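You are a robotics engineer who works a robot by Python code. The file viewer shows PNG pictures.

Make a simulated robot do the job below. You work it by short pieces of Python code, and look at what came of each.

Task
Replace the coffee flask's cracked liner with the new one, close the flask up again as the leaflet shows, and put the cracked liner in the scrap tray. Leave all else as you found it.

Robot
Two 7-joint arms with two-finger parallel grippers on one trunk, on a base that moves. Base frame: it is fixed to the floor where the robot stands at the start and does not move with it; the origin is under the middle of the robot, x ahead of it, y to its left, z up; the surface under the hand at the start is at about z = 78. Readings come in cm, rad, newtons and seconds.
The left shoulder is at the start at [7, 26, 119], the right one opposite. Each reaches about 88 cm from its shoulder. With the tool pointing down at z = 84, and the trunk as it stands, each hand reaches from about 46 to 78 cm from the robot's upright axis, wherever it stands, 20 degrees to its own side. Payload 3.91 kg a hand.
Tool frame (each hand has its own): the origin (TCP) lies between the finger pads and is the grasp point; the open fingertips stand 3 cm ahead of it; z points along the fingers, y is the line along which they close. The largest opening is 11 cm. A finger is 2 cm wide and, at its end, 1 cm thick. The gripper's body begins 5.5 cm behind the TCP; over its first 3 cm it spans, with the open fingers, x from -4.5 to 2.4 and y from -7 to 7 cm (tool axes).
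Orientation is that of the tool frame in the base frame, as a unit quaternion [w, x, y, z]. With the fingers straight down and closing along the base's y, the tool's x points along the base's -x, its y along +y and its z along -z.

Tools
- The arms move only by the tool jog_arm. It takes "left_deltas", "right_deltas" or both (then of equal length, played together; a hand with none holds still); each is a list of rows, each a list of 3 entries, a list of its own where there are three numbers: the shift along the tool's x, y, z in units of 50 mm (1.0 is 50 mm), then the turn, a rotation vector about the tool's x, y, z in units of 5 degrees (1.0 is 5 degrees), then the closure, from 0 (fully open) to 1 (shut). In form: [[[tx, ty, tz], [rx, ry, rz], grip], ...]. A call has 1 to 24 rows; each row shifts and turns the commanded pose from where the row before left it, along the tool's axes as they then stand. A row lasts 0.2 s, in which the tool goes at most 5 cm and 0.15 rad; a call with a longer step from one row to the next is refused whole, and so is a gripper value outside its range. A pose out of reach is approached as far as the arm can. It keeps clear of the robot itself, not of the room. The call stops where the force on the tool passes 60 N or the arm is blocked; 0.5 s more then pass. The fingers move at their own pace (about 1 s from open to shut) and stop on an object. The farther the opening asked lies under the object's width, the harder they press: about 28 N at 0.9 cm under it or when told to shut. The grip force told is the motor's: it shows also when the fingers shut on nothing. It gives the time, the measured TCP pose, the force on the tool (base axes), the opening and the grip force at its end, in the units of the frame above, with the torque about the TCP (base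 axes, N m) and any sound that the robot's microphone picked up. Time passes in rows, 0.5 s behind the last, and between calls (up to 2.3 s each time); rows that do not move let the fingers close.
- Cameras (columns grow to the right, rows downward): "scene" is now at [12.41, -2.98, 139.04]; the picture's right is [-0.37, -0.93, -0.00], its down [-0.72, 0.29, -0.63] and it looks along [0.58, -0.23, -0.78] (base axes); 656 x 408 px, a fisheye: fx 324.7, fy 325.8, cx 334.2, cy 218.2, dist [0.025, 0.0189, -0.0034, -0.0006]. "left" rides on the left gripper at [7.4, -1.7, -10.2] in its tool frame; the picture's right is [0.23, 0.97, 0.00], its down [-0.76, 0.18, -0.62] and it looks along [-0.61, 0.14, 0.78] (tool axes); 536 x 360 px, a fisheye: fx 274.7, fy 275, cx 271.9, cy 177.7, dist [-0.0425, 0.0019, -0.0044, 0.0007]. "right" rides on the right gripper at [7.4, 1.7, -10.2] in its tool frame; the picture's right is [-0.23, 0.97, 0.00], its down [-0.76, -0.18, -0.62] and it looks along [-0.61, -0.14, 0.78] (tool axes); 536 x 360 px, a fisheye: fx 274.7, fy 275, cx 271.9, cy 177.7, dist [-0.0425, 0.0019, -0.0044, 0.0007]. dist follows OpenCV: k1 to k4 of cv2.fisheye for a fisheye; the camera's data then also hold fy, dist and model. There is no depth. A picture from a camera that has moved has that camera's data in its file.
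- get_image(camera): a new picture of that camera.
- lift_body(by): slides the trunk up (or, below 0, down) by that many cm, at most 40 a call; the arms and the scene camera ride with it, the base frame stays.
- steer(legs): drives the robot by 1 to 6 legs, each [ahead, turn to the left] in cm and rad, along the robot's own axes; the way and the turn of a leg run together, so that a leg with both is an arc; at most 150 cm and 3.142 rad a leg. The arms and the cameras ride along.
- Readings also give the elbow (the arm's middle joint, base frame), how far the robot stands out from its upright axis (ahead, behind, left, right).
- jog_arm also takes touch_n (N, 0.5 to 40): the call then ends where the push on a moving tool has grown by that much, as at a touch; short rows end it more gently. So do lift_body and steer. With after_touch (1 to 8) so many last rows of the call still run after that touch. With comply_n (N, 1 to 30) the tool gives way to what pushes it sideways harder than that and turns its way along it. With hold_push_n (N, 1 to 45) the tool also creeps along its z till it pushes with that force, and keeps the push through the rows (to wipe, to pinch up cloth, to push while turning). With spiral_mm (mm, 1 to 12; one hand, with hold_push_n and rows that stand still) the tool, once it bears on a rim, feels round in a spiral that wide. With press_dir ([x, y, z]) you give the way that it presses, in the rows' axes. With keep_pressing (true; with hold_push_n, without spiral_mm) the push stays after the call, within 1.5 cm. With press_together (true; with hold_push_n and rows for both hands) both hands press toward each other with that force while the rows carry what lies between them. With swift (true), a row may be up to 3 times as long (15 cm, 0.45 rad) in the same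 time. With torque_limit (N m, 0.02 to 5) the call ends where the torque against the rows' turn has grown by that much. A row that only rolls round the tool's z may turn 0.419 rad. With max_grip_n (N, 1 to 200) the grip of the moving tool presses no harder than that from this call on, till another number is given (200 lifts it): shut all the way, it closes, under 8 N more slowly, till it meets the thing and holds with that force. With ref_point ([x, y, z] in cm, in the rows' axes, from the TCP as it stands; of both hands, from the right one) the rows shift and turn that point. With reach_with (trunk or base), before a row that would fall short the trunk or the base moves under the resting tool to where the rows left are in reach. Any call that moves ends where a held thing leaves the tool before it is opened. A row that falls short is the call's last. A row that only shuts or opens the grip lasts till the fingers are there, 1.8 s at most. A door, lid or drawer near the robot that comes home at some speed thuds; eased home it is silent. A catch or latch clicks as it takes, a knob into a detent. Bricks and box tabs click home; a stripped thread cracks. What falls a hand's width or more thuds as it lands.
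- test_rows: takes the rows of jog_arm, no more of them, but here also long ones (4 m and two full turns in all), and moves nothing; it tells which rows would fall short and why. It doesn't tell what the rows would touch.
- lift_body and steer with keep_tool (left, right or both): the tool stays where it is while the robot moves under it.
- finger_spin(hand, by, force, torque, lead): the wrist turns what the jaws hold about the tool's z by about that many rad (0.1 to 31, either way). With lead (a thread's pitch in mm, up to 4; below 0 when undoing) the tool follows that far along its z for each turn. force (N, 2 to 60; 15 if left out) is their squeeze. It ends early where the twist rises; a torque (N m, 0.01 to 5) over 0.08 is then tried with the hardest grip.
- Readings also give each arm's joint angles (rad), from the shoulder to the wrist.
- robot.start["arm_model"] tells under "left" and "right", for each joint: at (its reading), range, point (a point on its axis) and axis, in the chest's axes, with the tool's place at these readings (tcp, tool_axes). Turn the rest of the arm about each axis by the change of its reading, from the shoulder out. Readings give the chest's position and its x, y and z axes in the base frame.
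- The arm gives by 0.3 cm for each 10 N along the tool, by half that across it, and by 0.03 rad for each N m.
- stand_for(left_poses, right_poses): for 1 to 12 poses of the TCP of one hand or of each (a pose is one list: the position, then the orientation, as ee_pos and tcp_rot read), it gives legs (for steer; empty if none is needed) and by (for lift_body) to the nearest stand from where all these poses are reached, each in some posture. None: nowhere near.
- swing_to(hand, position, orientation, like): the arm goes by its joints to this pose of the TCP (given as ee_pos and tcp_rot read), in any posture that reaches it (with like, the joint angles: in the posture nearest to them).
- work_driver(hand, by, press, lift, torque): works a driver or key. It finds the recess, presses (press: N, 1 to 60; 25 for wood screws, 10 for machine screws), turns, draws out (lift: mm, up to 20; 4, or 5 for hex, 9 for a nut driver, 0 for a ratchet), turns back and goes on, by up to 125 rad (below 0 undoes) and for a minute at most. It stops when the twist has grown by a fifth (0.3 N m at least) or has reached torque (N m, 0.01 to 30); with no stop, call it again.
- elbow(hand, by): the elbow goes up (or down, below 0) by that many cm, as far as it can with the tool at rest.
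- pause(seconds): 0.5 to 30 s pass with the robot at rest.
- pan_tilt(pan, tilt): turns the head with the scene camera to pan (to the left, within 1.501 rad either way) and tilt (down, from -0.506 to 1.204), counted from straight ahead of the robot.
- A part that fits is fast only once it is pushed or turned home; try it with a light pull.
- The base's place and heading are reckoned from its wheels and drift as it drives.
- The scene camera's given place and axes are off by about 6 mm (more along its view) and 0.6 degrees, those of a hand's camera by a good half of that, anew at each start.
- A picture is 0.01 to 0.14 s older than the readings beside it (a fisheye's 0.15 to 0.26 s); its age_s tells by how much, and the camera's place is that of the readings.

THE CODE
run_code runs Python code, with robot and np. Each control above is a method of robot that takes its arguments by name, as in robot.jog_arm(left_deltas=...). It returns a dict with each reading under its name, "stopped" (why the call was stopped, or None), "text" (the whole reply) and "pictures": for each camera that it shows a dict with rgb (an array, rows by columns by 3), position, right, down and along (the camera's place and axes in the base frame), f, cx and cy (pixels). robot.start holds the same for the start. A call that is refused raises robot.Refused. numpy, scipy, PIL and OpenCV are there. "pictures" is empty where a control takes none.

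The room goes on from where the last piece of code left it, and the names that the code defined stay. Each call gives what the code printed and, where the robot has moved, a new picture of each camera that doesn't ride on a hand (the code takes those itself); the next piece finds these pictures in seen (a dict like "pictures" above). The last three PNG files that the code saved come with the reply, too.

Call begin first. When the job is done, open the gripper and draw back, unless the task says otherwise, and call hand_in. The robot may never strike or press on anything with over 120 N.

Request:
begin()

```text
The code runs in /workdir/runs/start0.
time_s: 0.0
left_ee_pos: [38.19, -5.99, 99.64]
left_tcp_rot: [0.0, 0.0, 1.0, 0.0]
left_contact_force: [-0.1, 0.4, 0.3]
left_torque: [0.01, 0.01, 0.01]
left_opening: 11.0
left_grasp_force: 0.0
left_joint angles: [2.028, -0.175, -1.826, 1.869, -1.117, 0.333, -2.649]
left_elbow: [40.41, 16.53, 134.88]
right_ee_pos: [42.93, -46.46, 107.19]
right_tcp_rot: [0.0, 0.0, 1.0, -0.001]
right_contact_force: [-0.4, 0.0, 0.4]
right_torque: [0.05, -0.03, 0.01]
right_opening: 10.99
right_grasp_force: 0.1
right_joint angles: [2.218, -0.145, 1.906, 1.993, 1.087, 0.49, 2.852]
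right_elbow: [37.53, -23.36, 141.39]
trunk travel left (down, up): [-70.0, 24.0]
robot x, y, heading: [-0.06, -0.04, 0.003]
stands out: [48.1, 28.4, 32.6, 53.5]
chest position: [-0.01, -0.11, 118.9]
chest axes: [[1.0, 0.0, -0.0002], [0.0, 1.0, 0.0002], [0.0002, -0.0002, 1.0]]
head pan, tilt: [-0.38, 0.892]
at 0 s; pictures: scene
```

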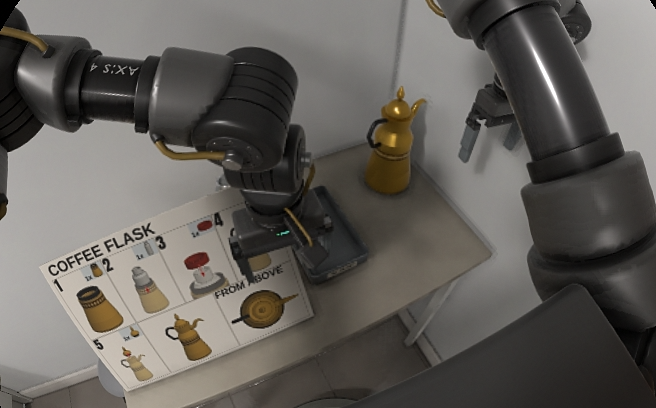

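```python
from PIL import Image
import json
print(robot.start.keys())
print({k:v for k,v in robot.start.items() if k not in ('pictures','text')})
def save(p,name,scale=2):
    im=Image.fromarray(p['rgb']); im=im.resize((im.width*scale,im.height*scale),Image.LANCZOS); im.save(name)
for c in ['scene','left','right']:
    r=robot.get_image(camera=c)
    p=r['pictures'][c]
    print(c,{k:v for k,v in p.items() if k!='rgb'})
    save(p,c+'.png')
```

```text
dict_keys(['stopped', 'text', 'time_s', 'left_ee_pos', 'left_tcp_rot', 'left_contact_force', 'left_torque', 'left_opening', 'left_grasp_force', 'left_joint angles', 'left_elbow', 'right_ee_pos', 'right_tcp_rot', 'right_contact_force', 'right_torque', 'right_opening', 'right_grasp_force', 'right_joint angles', 'right_elbow', 'trunk travel left (down, up)', 'robot x, y, heading', 'stands out', 'chest position', 'chest axes', 'head pan, tilt', 'pictures', 'arm_model'])
{'stopped': None, 'time_s': 0.0, 'left_ee_pos': [38.19, -5.99, 99.64], 'left_tcp_rot': [0.0, 0.0, 1.0, 0.0], 'left_contact_force': [-0.1, 0.4, 0.3], 'left_torque': [0.01, 0.01, 0.01], 'left_opening': 11.0, 'left_grasp_force': 0.0, 'left_joint angles': [2.028, -0.175, -1.826, 1.869, -1.117, 0.333, -2.649], 'left_elbow': [40.41, 16.53, 134.88], 'right_ee_pos': [42.93, -46.46, 107.19], 'right_tcp_rot': [0.0, 0.0, 1.0, -0.001], 'right_contact_force': [-0.4, 0.0, 0.4], 'right_torque': [0.05, -0.03, 0.01], 'right_opening': 10.99, 'right_grasp_force': 0.1, 'right_joint angles': [2.218, -0.145, 1.906, 1.993, 1.087, 0.49, 2.852], 'right_elbow': [37.53, -23.36, 141.39], 'trunk travel left (down, up)': [-70.0, 24.0], 'robot x, y, heading': [-0.06, -0.04, 0.003], 'stands out': [48.1, 28.4, 32.6, 53.5], 'chest position': [-0.01, -0.11, 118.9], 'chest axes': [[1.0, 0.0, -0.0002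], [0.0, 1.0, 0.0002], [0.0002, -0.0002, 1.0]], 'head pan, tilt': [-0.38, 0.892], 'arm_model': {'left': {'at': [2.0279, -0.17488, -1.82561, 1.86942, -1.11614, 0.33353, -2.64906], 'range': [[-1.15192, 2.96706], [-0.40143, 2.56563], [-2.56563, 2.56563], [0.03491, 2.51327], [-1.46608, 1.46608], [-2.00713, 2.00713], [-3.00197, 3.00197]], 'point': [[6.98, 18.8, 0.01], [6.98, 26.03, 0.0], [17.01, 24.06, 4.94], [40.29, 16.5, 15.53], [35.96, -4.84, 6.91], [38.2, -6.04, -0.41], [38.19, -6.04, -5.91]], 'axis': [[0.0, -1.0, 0.0002], [-0.4416, 0.0001, 0.8972], [-0.8835, 0.1739, -0.4349], [0.4667, 0.2481, -0.8489], [-0.8328, 0.4466, -0.3273], [0.4726, 0.8813, 0.0001], [0.0001, -0.0001, 1.0]], 'slides': [False, False, False, False, False, False, False], 'tcp': [38.19, -6.03, -19.41], 'tool_axes': [[-1.0, -0.0003, 0.0001], [-0.0003, 1.0, 0.0001], [-0.0001, 0.0001, -1.0]]}, 'right': {'at': [2.21901, -0.14399, 1.90625, 1.99282, 1.08786, 0.48991, 2.85222], 'range': [[-1.15192, 2.96706], [-0.40143, 2.56563], [-2.56563, 2.56563], [0.03491, 2.51327], [-1.46608, 1.46608], [-2.00713, 2.00713], [-3.00197, 3.00197]], 'point': [[6.98, -18.76, 0.01], [6.98, -26.0, 0.01], [15.93, -24.37, 6.8], [37.78, -23.46, 22.07], [39.4, -45.39, 14.03], [42.9, -46.44, 7.19], [42.9, -46.44, 1.69]], 'axis': [[0.0, -1.0, 0.0002], [0.6039, -0.0001, -0.797], [0.7888, 0.1436, 0.5977], [0.5326, 0.3256, -0.7812], [0.8452, -0.2518, 0.4714], [0.2856, 0.9583, -0.0003], [0.0008, -0.0005, -1.0]], 'slides': [False, False, False, False, False, False, False], 'tcp': [42.91, -46.45, -11.81], 'tool_axes': [[-1.0, 0.0002, -0.0008], [0.0002, 1.0, -0.0005], [0.0008, -0.0005, -1.0]]}}}
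scene {'position': array([ 12.41,  -2.98, 139.04]), 'right': array([-3.713e-01, -9.285e-01, -1.000e-04]), 'down': array([-0.7231,  0.2893, -0.6272]), 'along': array([ 0.5824, -0.2328, -0.7788]), 'f': 324.7, 'cx': 334.2, 'cy': 218.2, 'fy': 325.8, 'dist': array([ 0.025 ,  0.0189, -0.0034, -0.0006]), 'model': 'fisheye', 'age_s': 0.196}
left {'position': array([ 30.71,  -7.86, 109.7 ]), 'right': array([-2.274e-01,  9.738e-01,  5.000e-04]), 'down': array([0.7614, 0.1776, 0.6235]), 'along': array([ 0.6071,  0.1422, -0.7818]), 'f': 274.7, 'cx': 271.9, 'cy': 177.7, 'fy': 275.0, 'dist': array([-0.0425,  0.0019, -0.0044,  0.0007]), 'model': 'fisheye', 'age_s': 0.233}
right {'position': array([ 35.38, -44.79, 117.26]), 'right': array([ 2.276e-01,  9.738e-01, -1.000e-04]), 'down': array([ 0.7605, -0.1777,  0.6246]), 'along': array([ 0.6082, -0.1422, -0.7809]), 'f': 274.7, 'cx': 271.9, 'cy': 177.7, 'fy': 275.0, 'dist': array([-0.0425,  0.0019, -0.0044,  0.0007]), 'model': 'fisheye', 'age_s': 0.214}
at 0 s; pictures: scene.png, left.png, right.png
```

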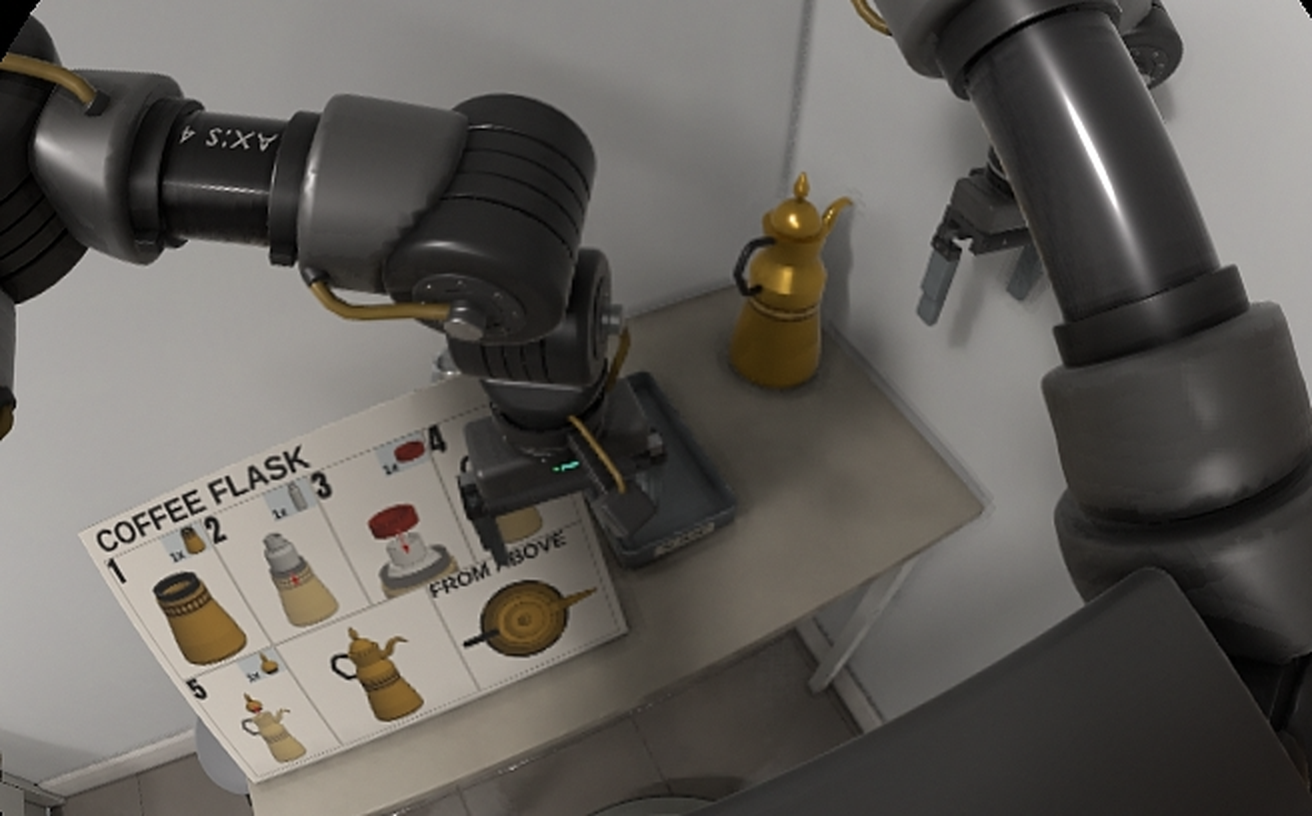

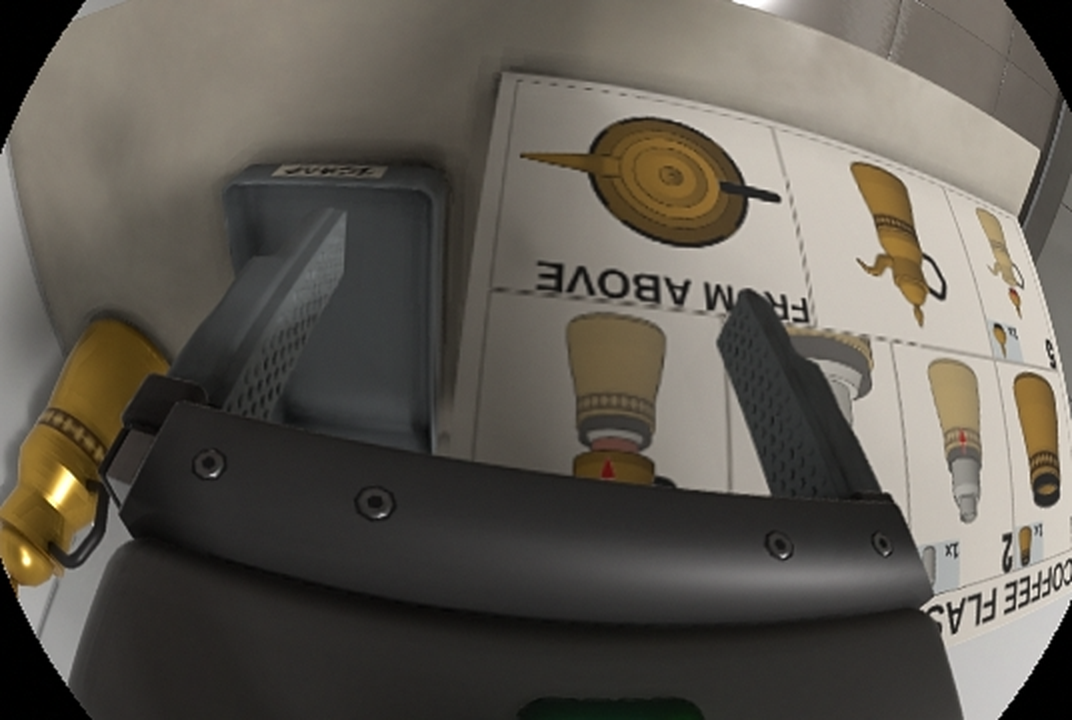

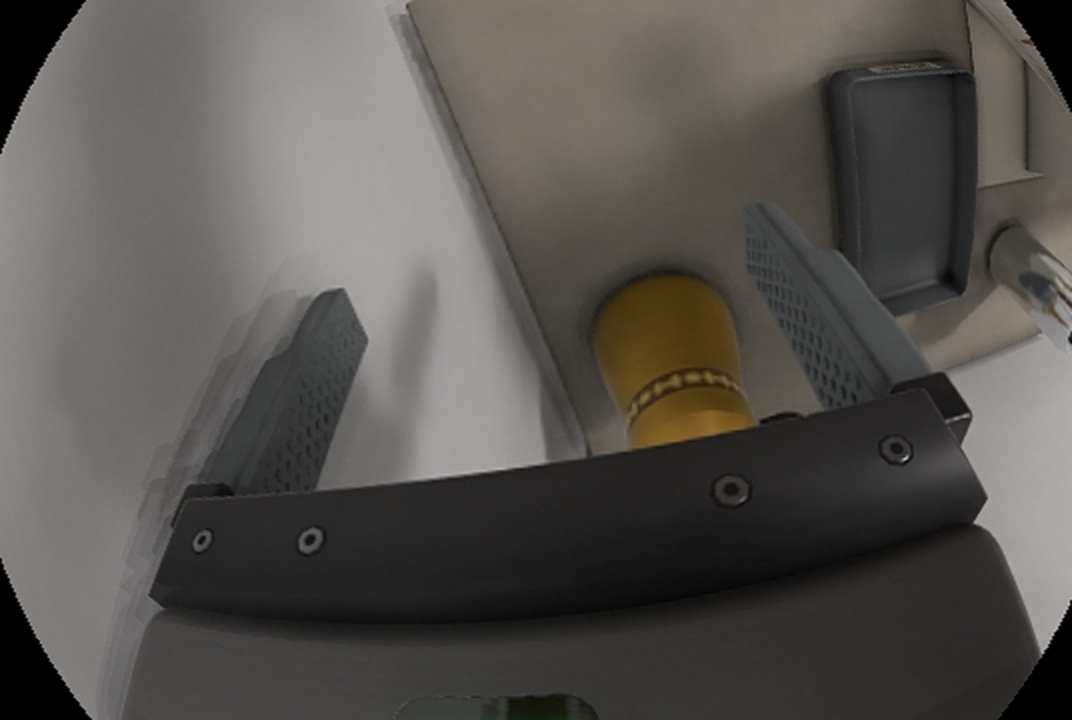

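```python
import cv2
from scipy.spatial.transform import Rotation as Rot
S={'last':robot.start}
def q2R(q): return Rot.from_quat([q[1],q[2],q[3],q[0]])
def R2q(R):
    x=R.as_quat(); return [x[3],x[0],x[1],x[2]]
def upd(r):
    for k,v in r.items():
        if k not in('pictures',): ST[k]=v
    return r
ST=dict(robot.start)
GR={'left':0.0,'right':0.0}
def pose(h): return np.array(ST[h+'_ee_pos'],float), q2R(ST[h+'_tcp_rot'])
def show(r,hs=('left','right')):
    print('t',r.get('time_s'),'stopped',r.get('stopped'))
    for h in hs:
        if h+'_ee_pos' in r:
            print(' ',h,r[h+'_ee_pos'],r[h+'_tcp_rot'],'F',r.get(h+'_contact_force'),'T',r.get(h+'_torque'),'open',r.get(h+'_opening'),'gf',r.get(h+'_grasp_force'))
    for k in r:
        if 'sound' in k or 'heard' in k: print(' ',k,r[k])
def rows_to(h,p,R=None,grip=None,step=3.0,rstep=0.12,n=None,frm=None):
    p0,R0=pose(h) if frm is None else frm
    if R is None: R=R0
    p=np.array(p,float)
    g=GR[h] if grip is None else grip
    rv=(R0.inv()*R).as_rotvec()
    if n is None: n=max(1,int(np.ceil(max(np.linalg.norm(p-p0)/step,np.linalg.norm(rv)/rstep))))
    rows=[];Rc=R0
    for i in range(n):
        d=Rc.inv().apply((p-p0)/n)
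        rows.append([list(map(float,d/5)),list(map(float,np.degrees(rv/n)/5)),float(g)])
        Rc=Rc*Rot.from_rotvec(rv/n)
    return rows
def jog(h,rows,**kw):
    r=None
    for i in range(0,len(rows),24):
        r=upd(robot.jog_arm(**{h+'_deltas':rows[i:i+24]},**kw))
        GR[h]=rows[min(i+24,len(rows))-1][2]
        if r['stopped']: break
    return r
def move(h,p,R=None,grip=None,step=3.0,rstep=0.12,n=None,quiet=False,**kw):
    r=jog(h,rows_to(h,p,R,grip,step,rstep,n),**kw)
    if not quiet: show(r,(h,))
    return r
def test(h,p,R=None):
    r=robot.test_rows(**{h+'_deltas':rows_to(h,p,R,n=6)}); print(r['text']); return r
def pic(c):
    r=robot.get_image(camera=c); return r['pictures'][c]
def ray(P,u,v):
    x=(u-P['cx'])/P['f']; y=(v-P['cy'])/P.get('fy',P['f'])
    td=np.hypot(x,y); k=P['dist']; t=td
    for _ in range(20):
        f=t*(1+k[0]*t**2+k[1]*t**4+k[2]*t**6+k[3]*t**8)-td
        df=1+3*k[0]*t**2+5*k[1]*t**4+7*k[2]*t**6+9*k[3]*t**8
        t-=f/df
    s=np.sin(t)/td if td>1e-9 else 1
    d=x*s*np.array(P['right'])+y*s*np.array(P['down'])+np.cos(t)*np.array(P['along'])
    return np.array(P['position'],float),d/np.linalg.norm(d)
def onz(P,u,v,z):
    o,d=ray(P,u,v); return o+d*(z-o[2])/d[2]
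def proj(P,X):
    X=np.atleast_2d(np.array(X,float))-np.array(P['position'])
    x=X@np.array(P['right']);y=X@np.array(P['down']);z=X@np.array(P['along'])
    r=np.hypot(x,y)+1e-12;t=np.arctan2(r,z);k=P['dist']
    td=t*(1+k[0]*t**2+k[1]*t**4+k[2]*t**6+k[3]*t**8)
    return np.stack([P['cx']+P['f']*td*x/r,P['cy']+P.get('fy',P['f'])*td*y/r],1)
def tri(obs):
    A=np.zeros((3,3));b=np.zeros(3);L=[]
    for P,u,v in obs:
        o,d=ray(P,u,v);M=np.eye(3)-np.outer(d,d);A+=M;b+=M@o;L.append((o,M))
    X=np.linalg.solve(A,b)
    return X,[round(float(np.linalg.norm(M@(X-o))),2) for o,M in L]
def crop(P,name,box,scale=4,rot=False):
    im=Image.fromarray(P['rgb']).crop(box); im=im.resize((im.width*scale,im.height*scale),Image.BICUBIC)
    if rot: im=im.rotate(180)
    im.save(name)
def ortho(P,z,xr,yr,ppc=15):
    xs=np.arange(xr[1],xr[0],-1/ppc);ys=np.arange(yr[1],yr[0],-1/ppc)
    X,Y=np.meshgrid(xs,ys,indexing='ij')
    uv=proj(P,np.stack([X.ravel(),Y.ravel(),np.full(X.size,z)],1)).astype(np.float32)
    return cv2.remap(P['rgb'],uv[:,0].reshape(X.shape),uv[:,1].reshape(X.shape),cv2.INTER_CUBIC)
P0=pic('scene');R0p=pic('right');L0p=pic('left')
for n,(u,v) in dict(tabFR=(988,510),tabBR=(815,318),tabFL=(250,800),flaskfront=(778,388),leafFR=(626,632),leafFL=(255,780),leafBL=(80,533),trayFR=(738,520),trayFL=(625,568)).items():
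    print(n,onz(P0,u/2,v/2,78).round(1))
DOWN=q2R([0,0,1,0])
r=move('left',[36,28,108],DOWN)
print(r['text'])
```

```text
tabFR [ 33.5 -52.4  78. ]
tabBR [ 70.6 -49.3  78. ]
tabFL [30.8 34.  78. ]
flaskfront [ 60.2 -37.4  78. ]
leafFR [36.5 -8.1 78. ]
leafFL [32.8 33.1 78. ]
leafBL [72.6 61.8 78. ]
trayFR [ 44.3 -24.   78. ]
trayFL [ 43.3 -10.4  78. ]
t 3.2 stopped None
  left [36.07, 26.93, 107.67] [0.0, 0.0, 1.0, 0.0] F [0.0, 0.2, 0.1] T [0.03, 0.01, 0.0] open 11.0 gf 0.0
time_s: 3.2
left_ee_pos: [36.07, 26.93, 107.67]
left_tcp_rot: [0.0, 0.0, 1.0, 0.0]
left_contact_force: [0.0, 0.2, 0.1]
left_torque: [0.03, 0.01, 0.0]
left_opening: 11.0
left_grasp_force: 0.0
left_joint angles: [2.147, 0.796, -1.651, 2.478, -1.452, 0.51, -3.016]
left_elbow: [31.41, 51.09, 134.4]
left hand out of reach, approached as far as the arm can: row 12 (row 12: joint 4, 5, 7 at its end (1 is at the shoulder); short by 0.9 cm and 0.0 rad)
right_ee_pos: [42.91, -46.46, 107.2]
right_tcp_rot: [0.0, 0.0, 1.0, -0.001]
right_contact_force: [0.0, -0.4, -0.3]
right_torque: [0.0, -0.01, -0.02]
right_opening: 10.99
right_grasp_force: 0.0
right_joint angles: [2.22, -0.143, 1.906, 1.991, 1.089, 0.492, 2.854]
right_elbow: [37.9, -23.43, 140.85]
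left joints allow a turn about the tool's z of: [0.0, -5.934]
trunk travel left (down, up): [-70.0, 24.0]
robot x, y, heading: [-0.06, -0.04, 0.003]
stands out: [47.8, 28.4, 57.7, 53.5]
chest position: [-0.06, -0.1, 118.85]
chest axes: [[1.0, 0.0001, 0.0004], [-0.0001, 1.0, 0.0001], [-0.0004, -0.0001, 1.0]]
head pan, tilt: [-0.38, 0.892]
at 3 s; pictures: scene
```

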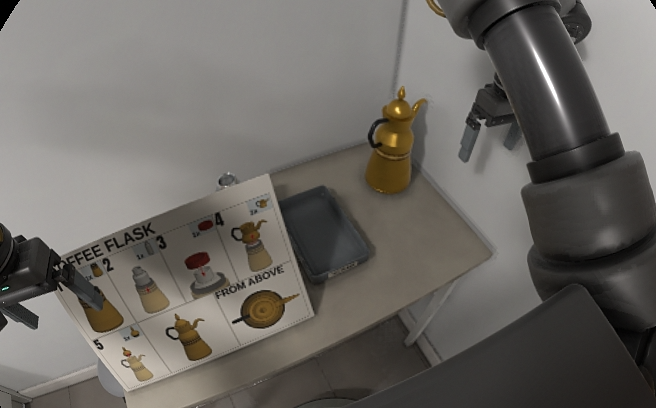

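```python
r=upd(robot.pan_tilt(pan=0.15,tilt=0.95))
P1=pic('scene'); save(P1,'a.png',2)
crop(P1,'b.png',(200,120,500,330),4)
L1=pic('left'); Image.fromarray(L1['rgb']).rotate(180).resize((1072,720),Image.LANCZOS).save('c.png')
```

```text
at 5 s; pictures: scene, a.png, b.png, c.png
```

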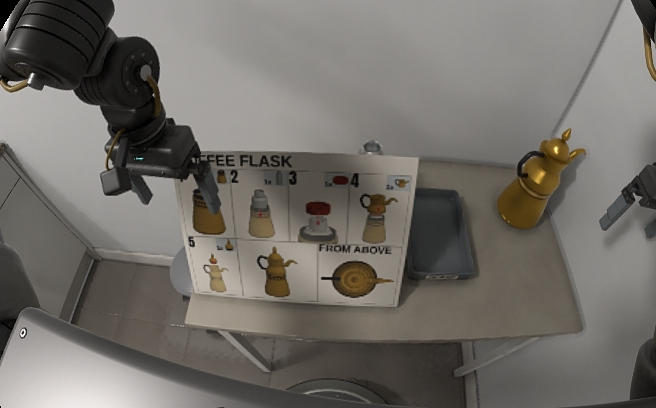

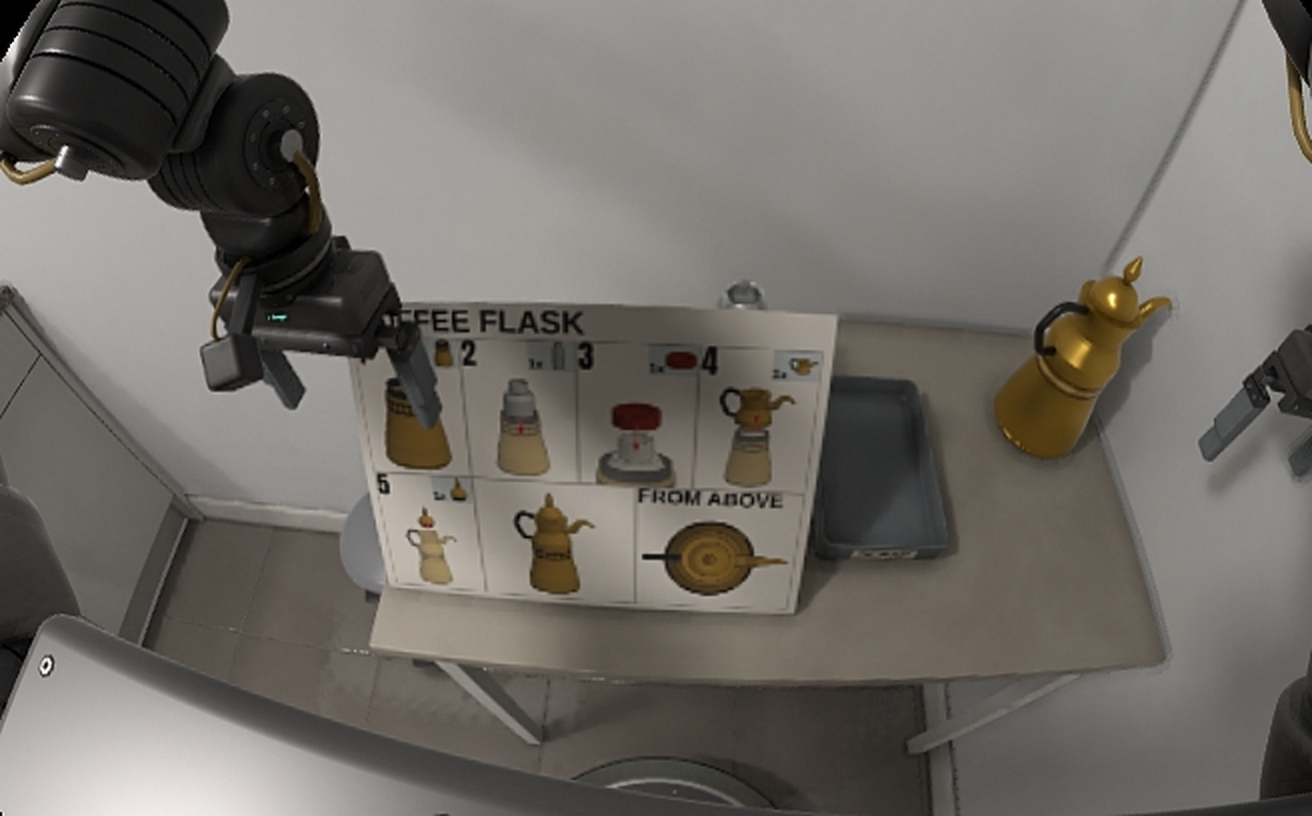

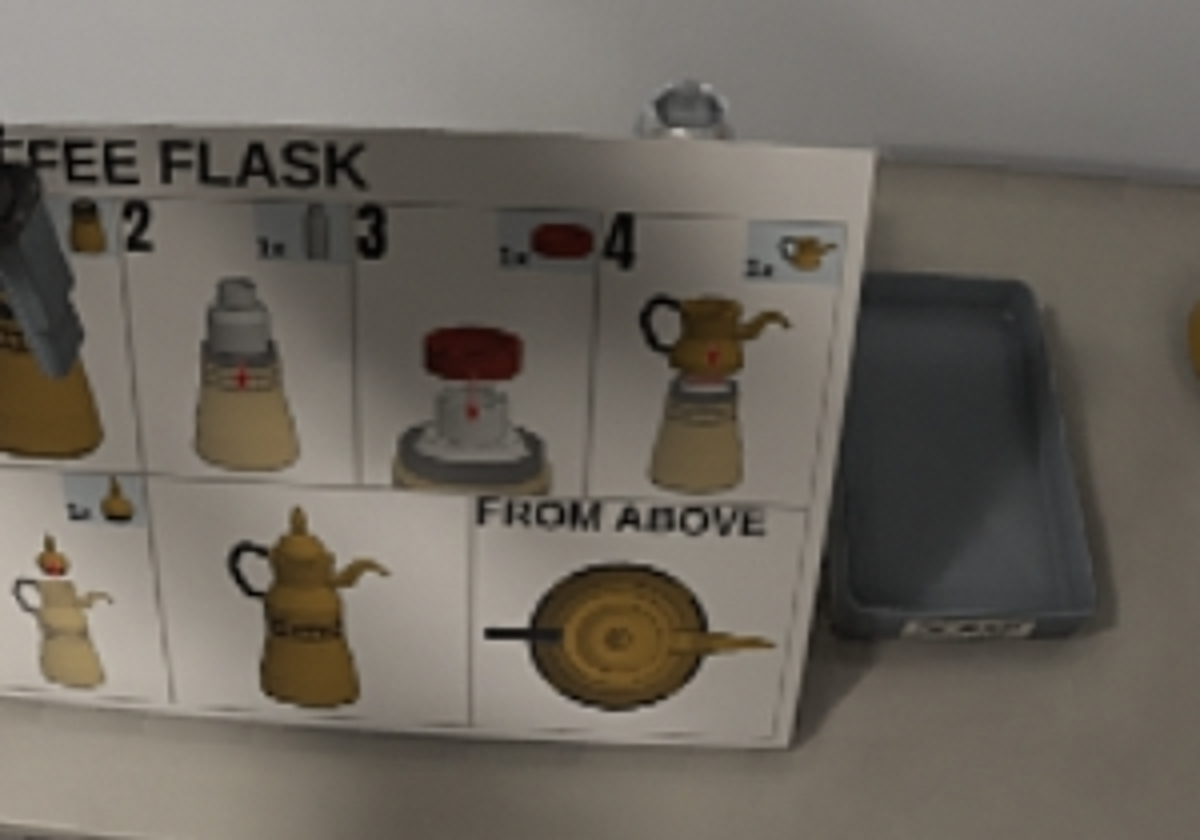

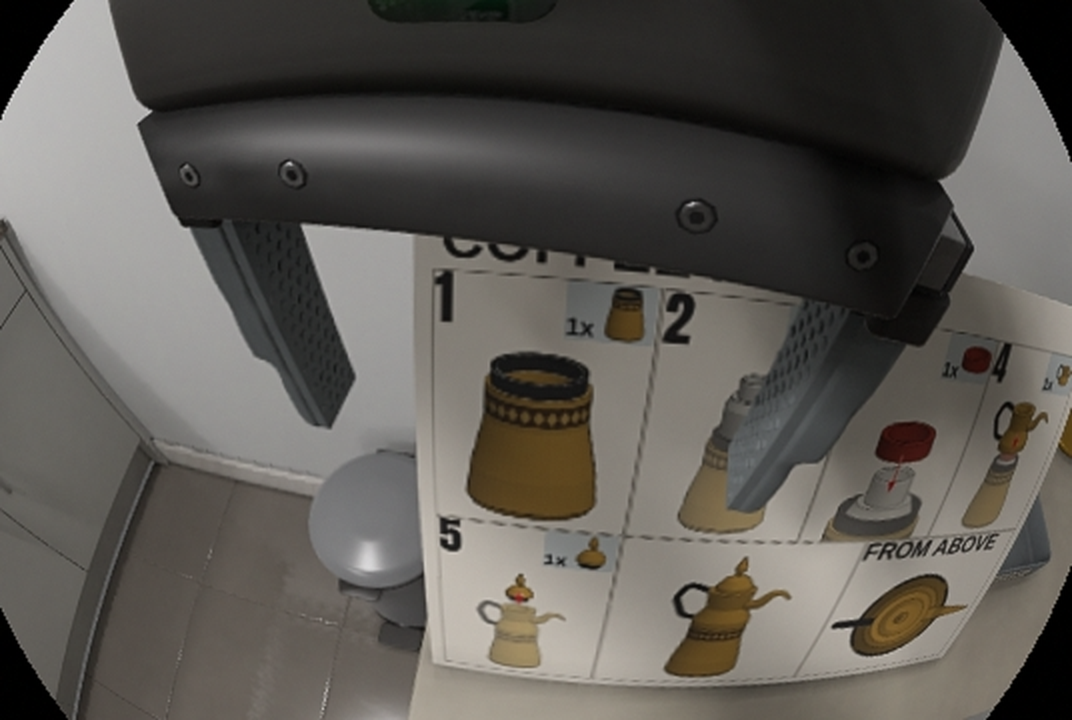

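```python
def r180(u,v,s=2): return (536-u/s-0.5,360-v/s-0.5)
print('top right corner',tri([(P0,270.5,174),(P1,419,157.5),(R0p,1043/2,175/2)]) )
print('bottom left',tri([(P1,388/2,586/2),(L1,*r180(433,662))]))
print('bottom right',tri([(P1,795/2,612/2),(L1,*r180(940,655)),(L0p,503/2,71/2)]))
print('1 corner',tri([(P0,100/2,558/2),(L1,*r180(433,270))]))
print('4 corner',tri([(P1,410.5,175),(L1,*r180(1071,355))]))
r=move('left',[37,8,106],DOWN)
L2=pic('left'); Image.fromarray(L2['rgb']).rotate(180).resize((1608,1080),Image.LANCZOS).save('c.png')
```

```text
top right corner (array([53.42235788, -9.02911449, 96.3120612 ]), [3.97, 4.04, 8.0])
bottom left (array([31.29806481, 32.38500687, 80.69168831]), [0.07, 0.07])
bottom right (array([35.77625144, -8.40808934, 79.3352148 ]), [0.62, 0.12, 0.57])
1 corner (array([ 45.72642069,  33.69065201, 101.50049585]), [0.17, 0.17])
4 corner (array([ 49.00858169,  -5.60259104, 101.97649949]), [0.32, 0.32])
t 6.5 stopped None
  left [37.1, 7.93, 105.88] [0.0, 0.0, 1.0, 0.001] F [-0.5, 0.6, -0.1] T [0.0, 0.01, 0.01] open 11.0 gf 0.0
at 7 s; pictures: scene, c.png
```

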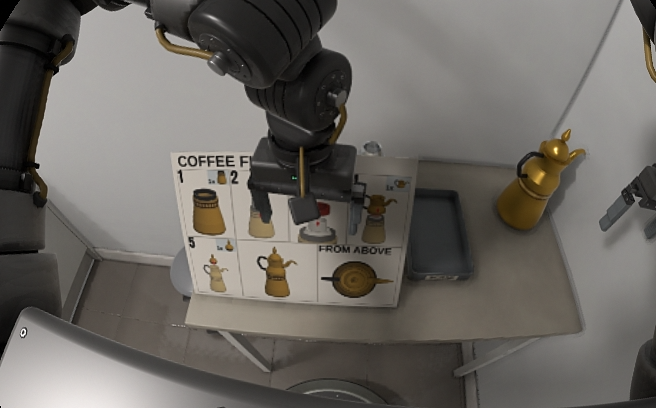

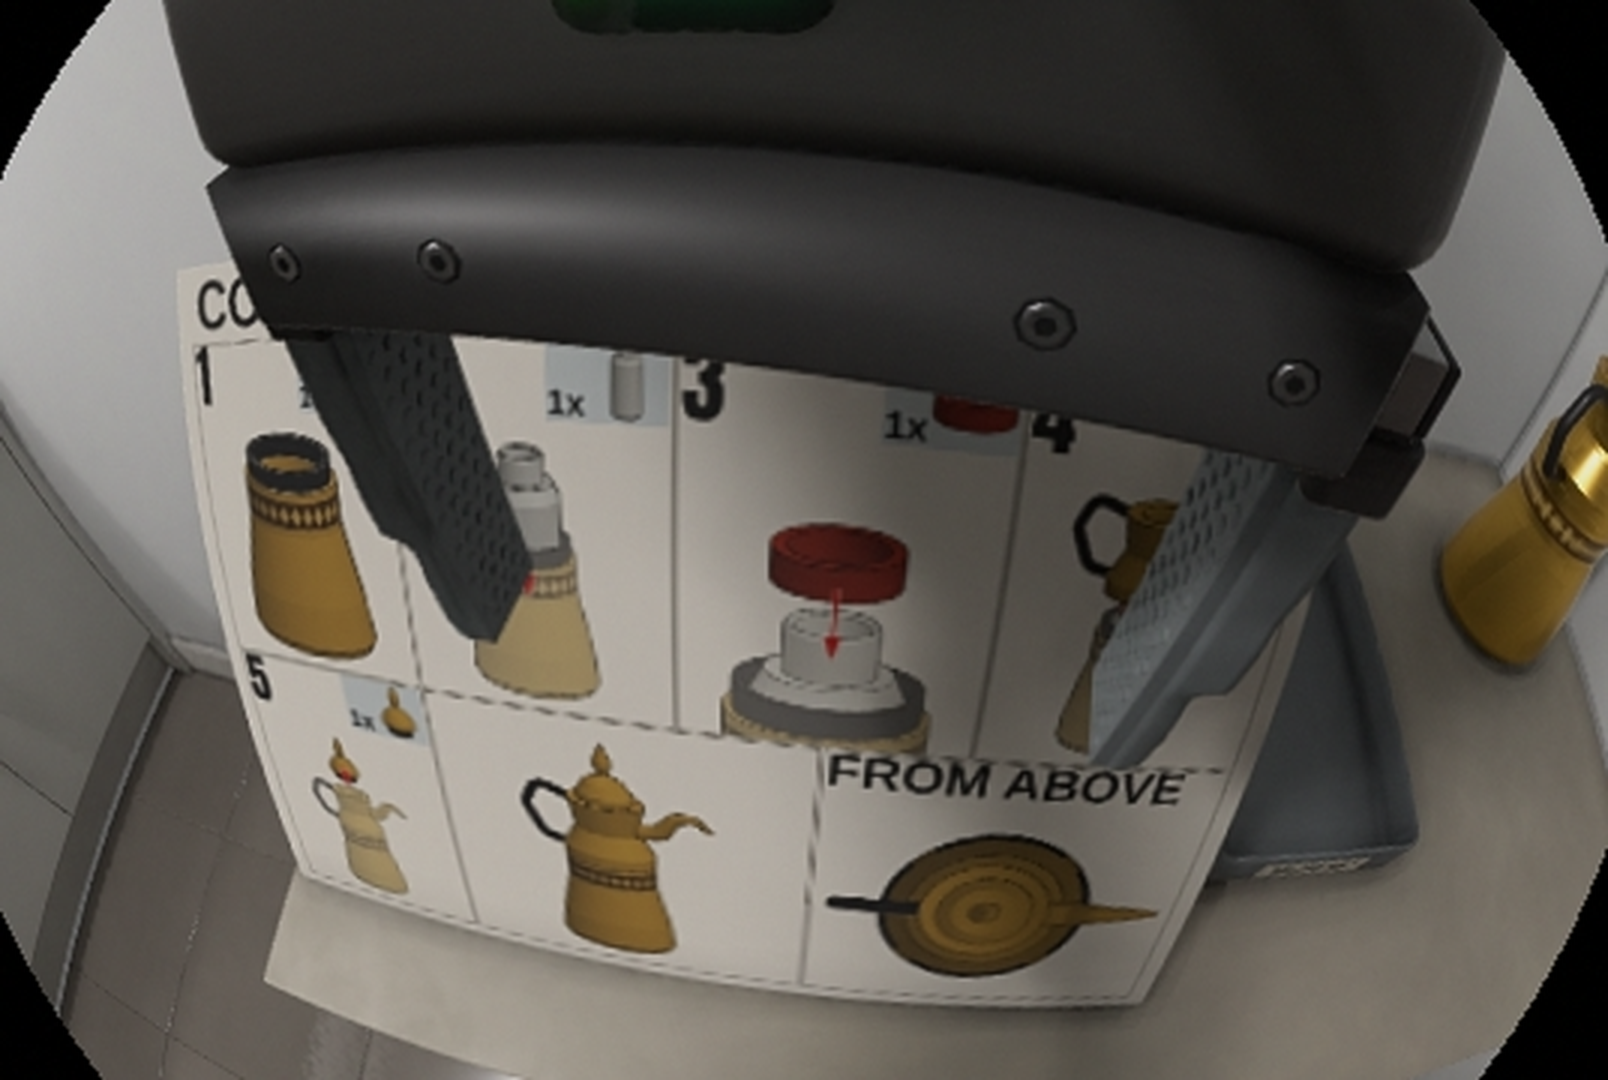

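```python
r=move('left',[37,-3,104],DOWN)
L3=pic('left'); Image.fromarray(L3['rgb']).rotate(180).resize((1608,1080),Image.LANCZOS).save('c.png')
crop(L3,'b.png',(190,110,350,250),7,True)
```

```text
t 7.9 stopped None
  left [37.05, -2.98, 104.07] [-0.001, 0.0, 1.0, 0.0] F [0.6, -0.1, 0.0] T [0.01, 0.0, 0.0] open 11.0 gf 0.1
at 8 s; pictures: scene, c.png, b.png
```

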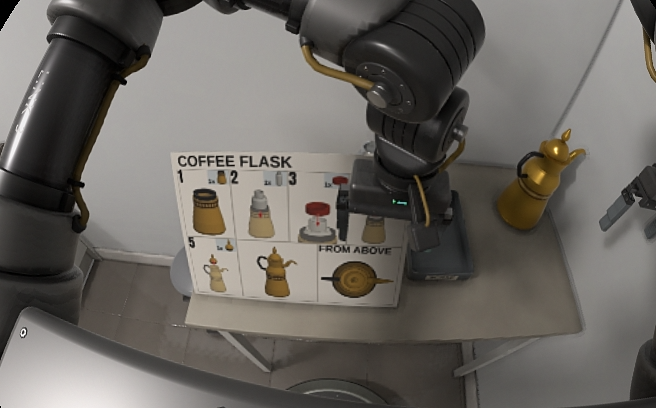

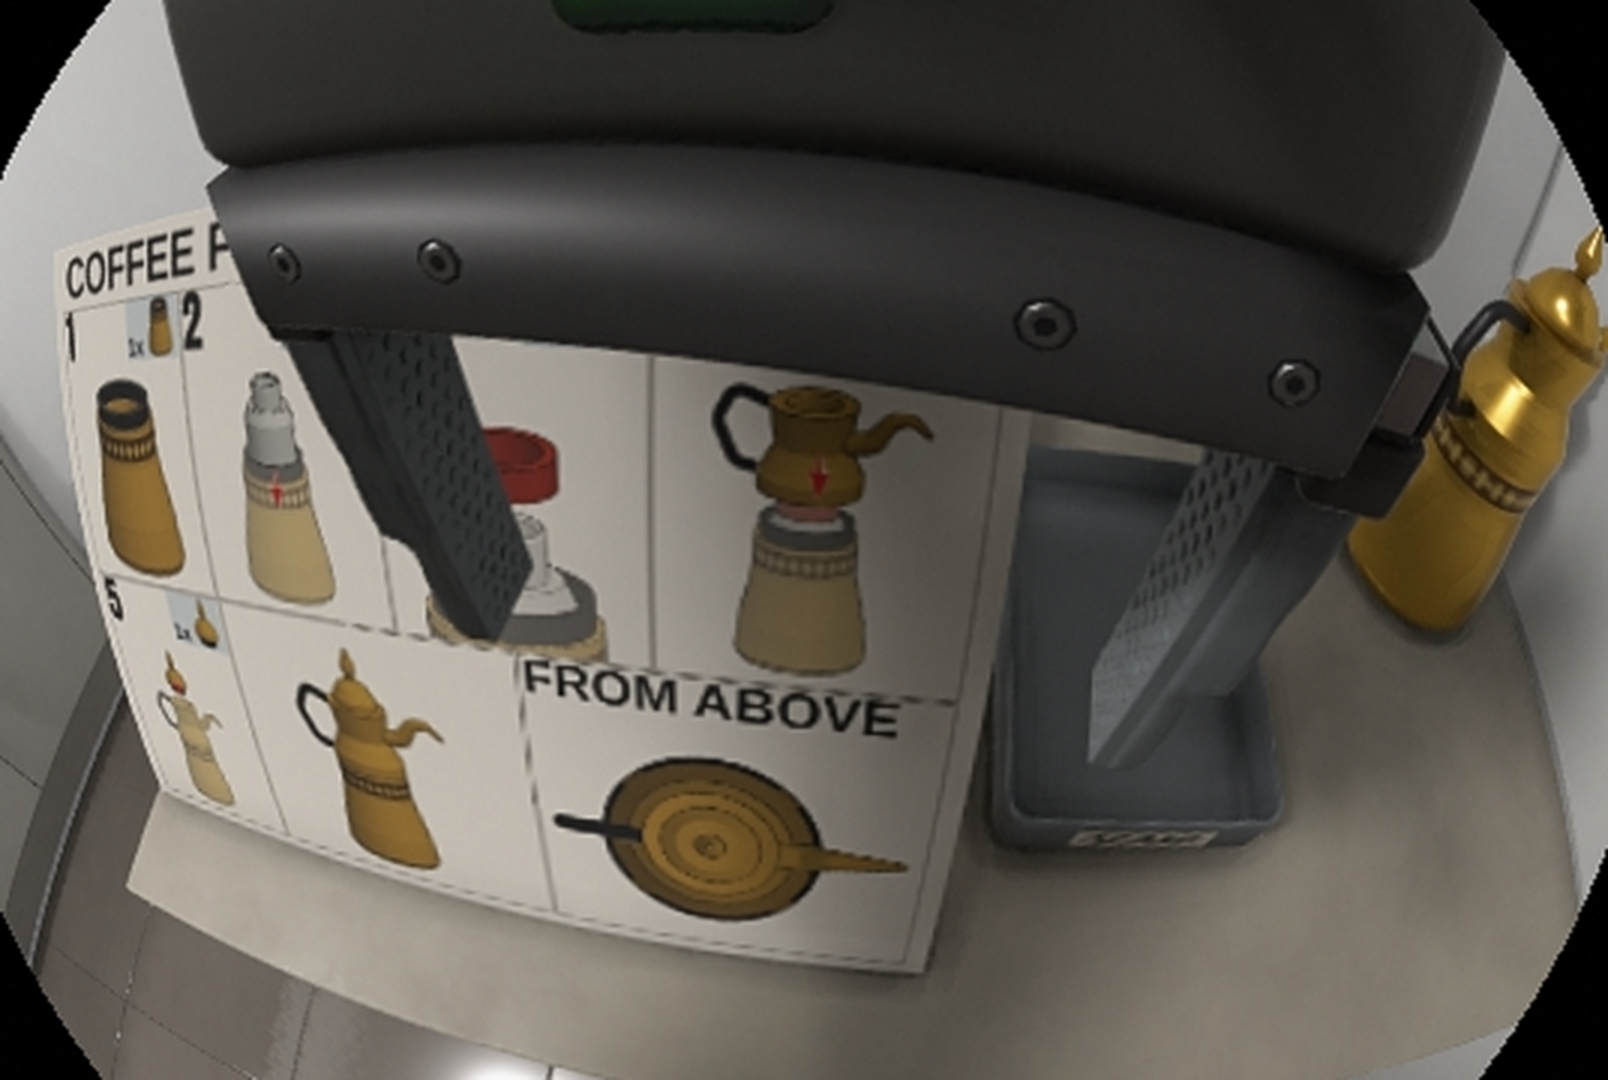

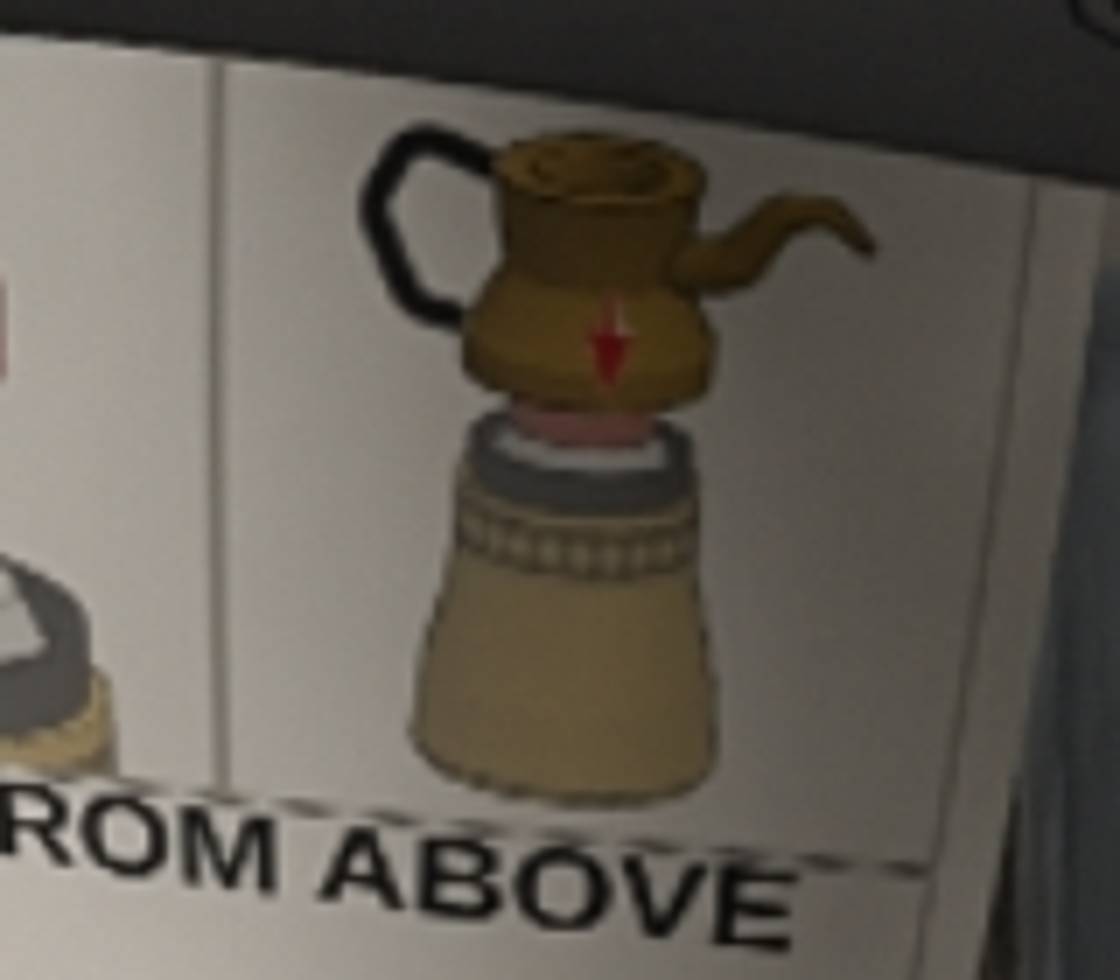

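```python
r=move('left',[38,-24,104],DOWN)
L4=pic('left'); Image.fromarray(L4['rgb']).rotate(180).resize((1608,1080),Image.LANCZOS).save('c.png')
r=upd(robot.pan_tilt(pan=-0.6,tilt=0.7))
P2=pic('scene'); save(P2,'a.png',2)
```

```text
t 9.8 stopped None
  left [37.52, -15.35, 104.04] [-0.001, 0.0, 1.0, 0.001] F [0.0, -0.7, 0.5] T [0.01, 0.0, -0.02] open 11.0 gf 0.0
at 11 s; pictures: scene, c.png, a.png
```

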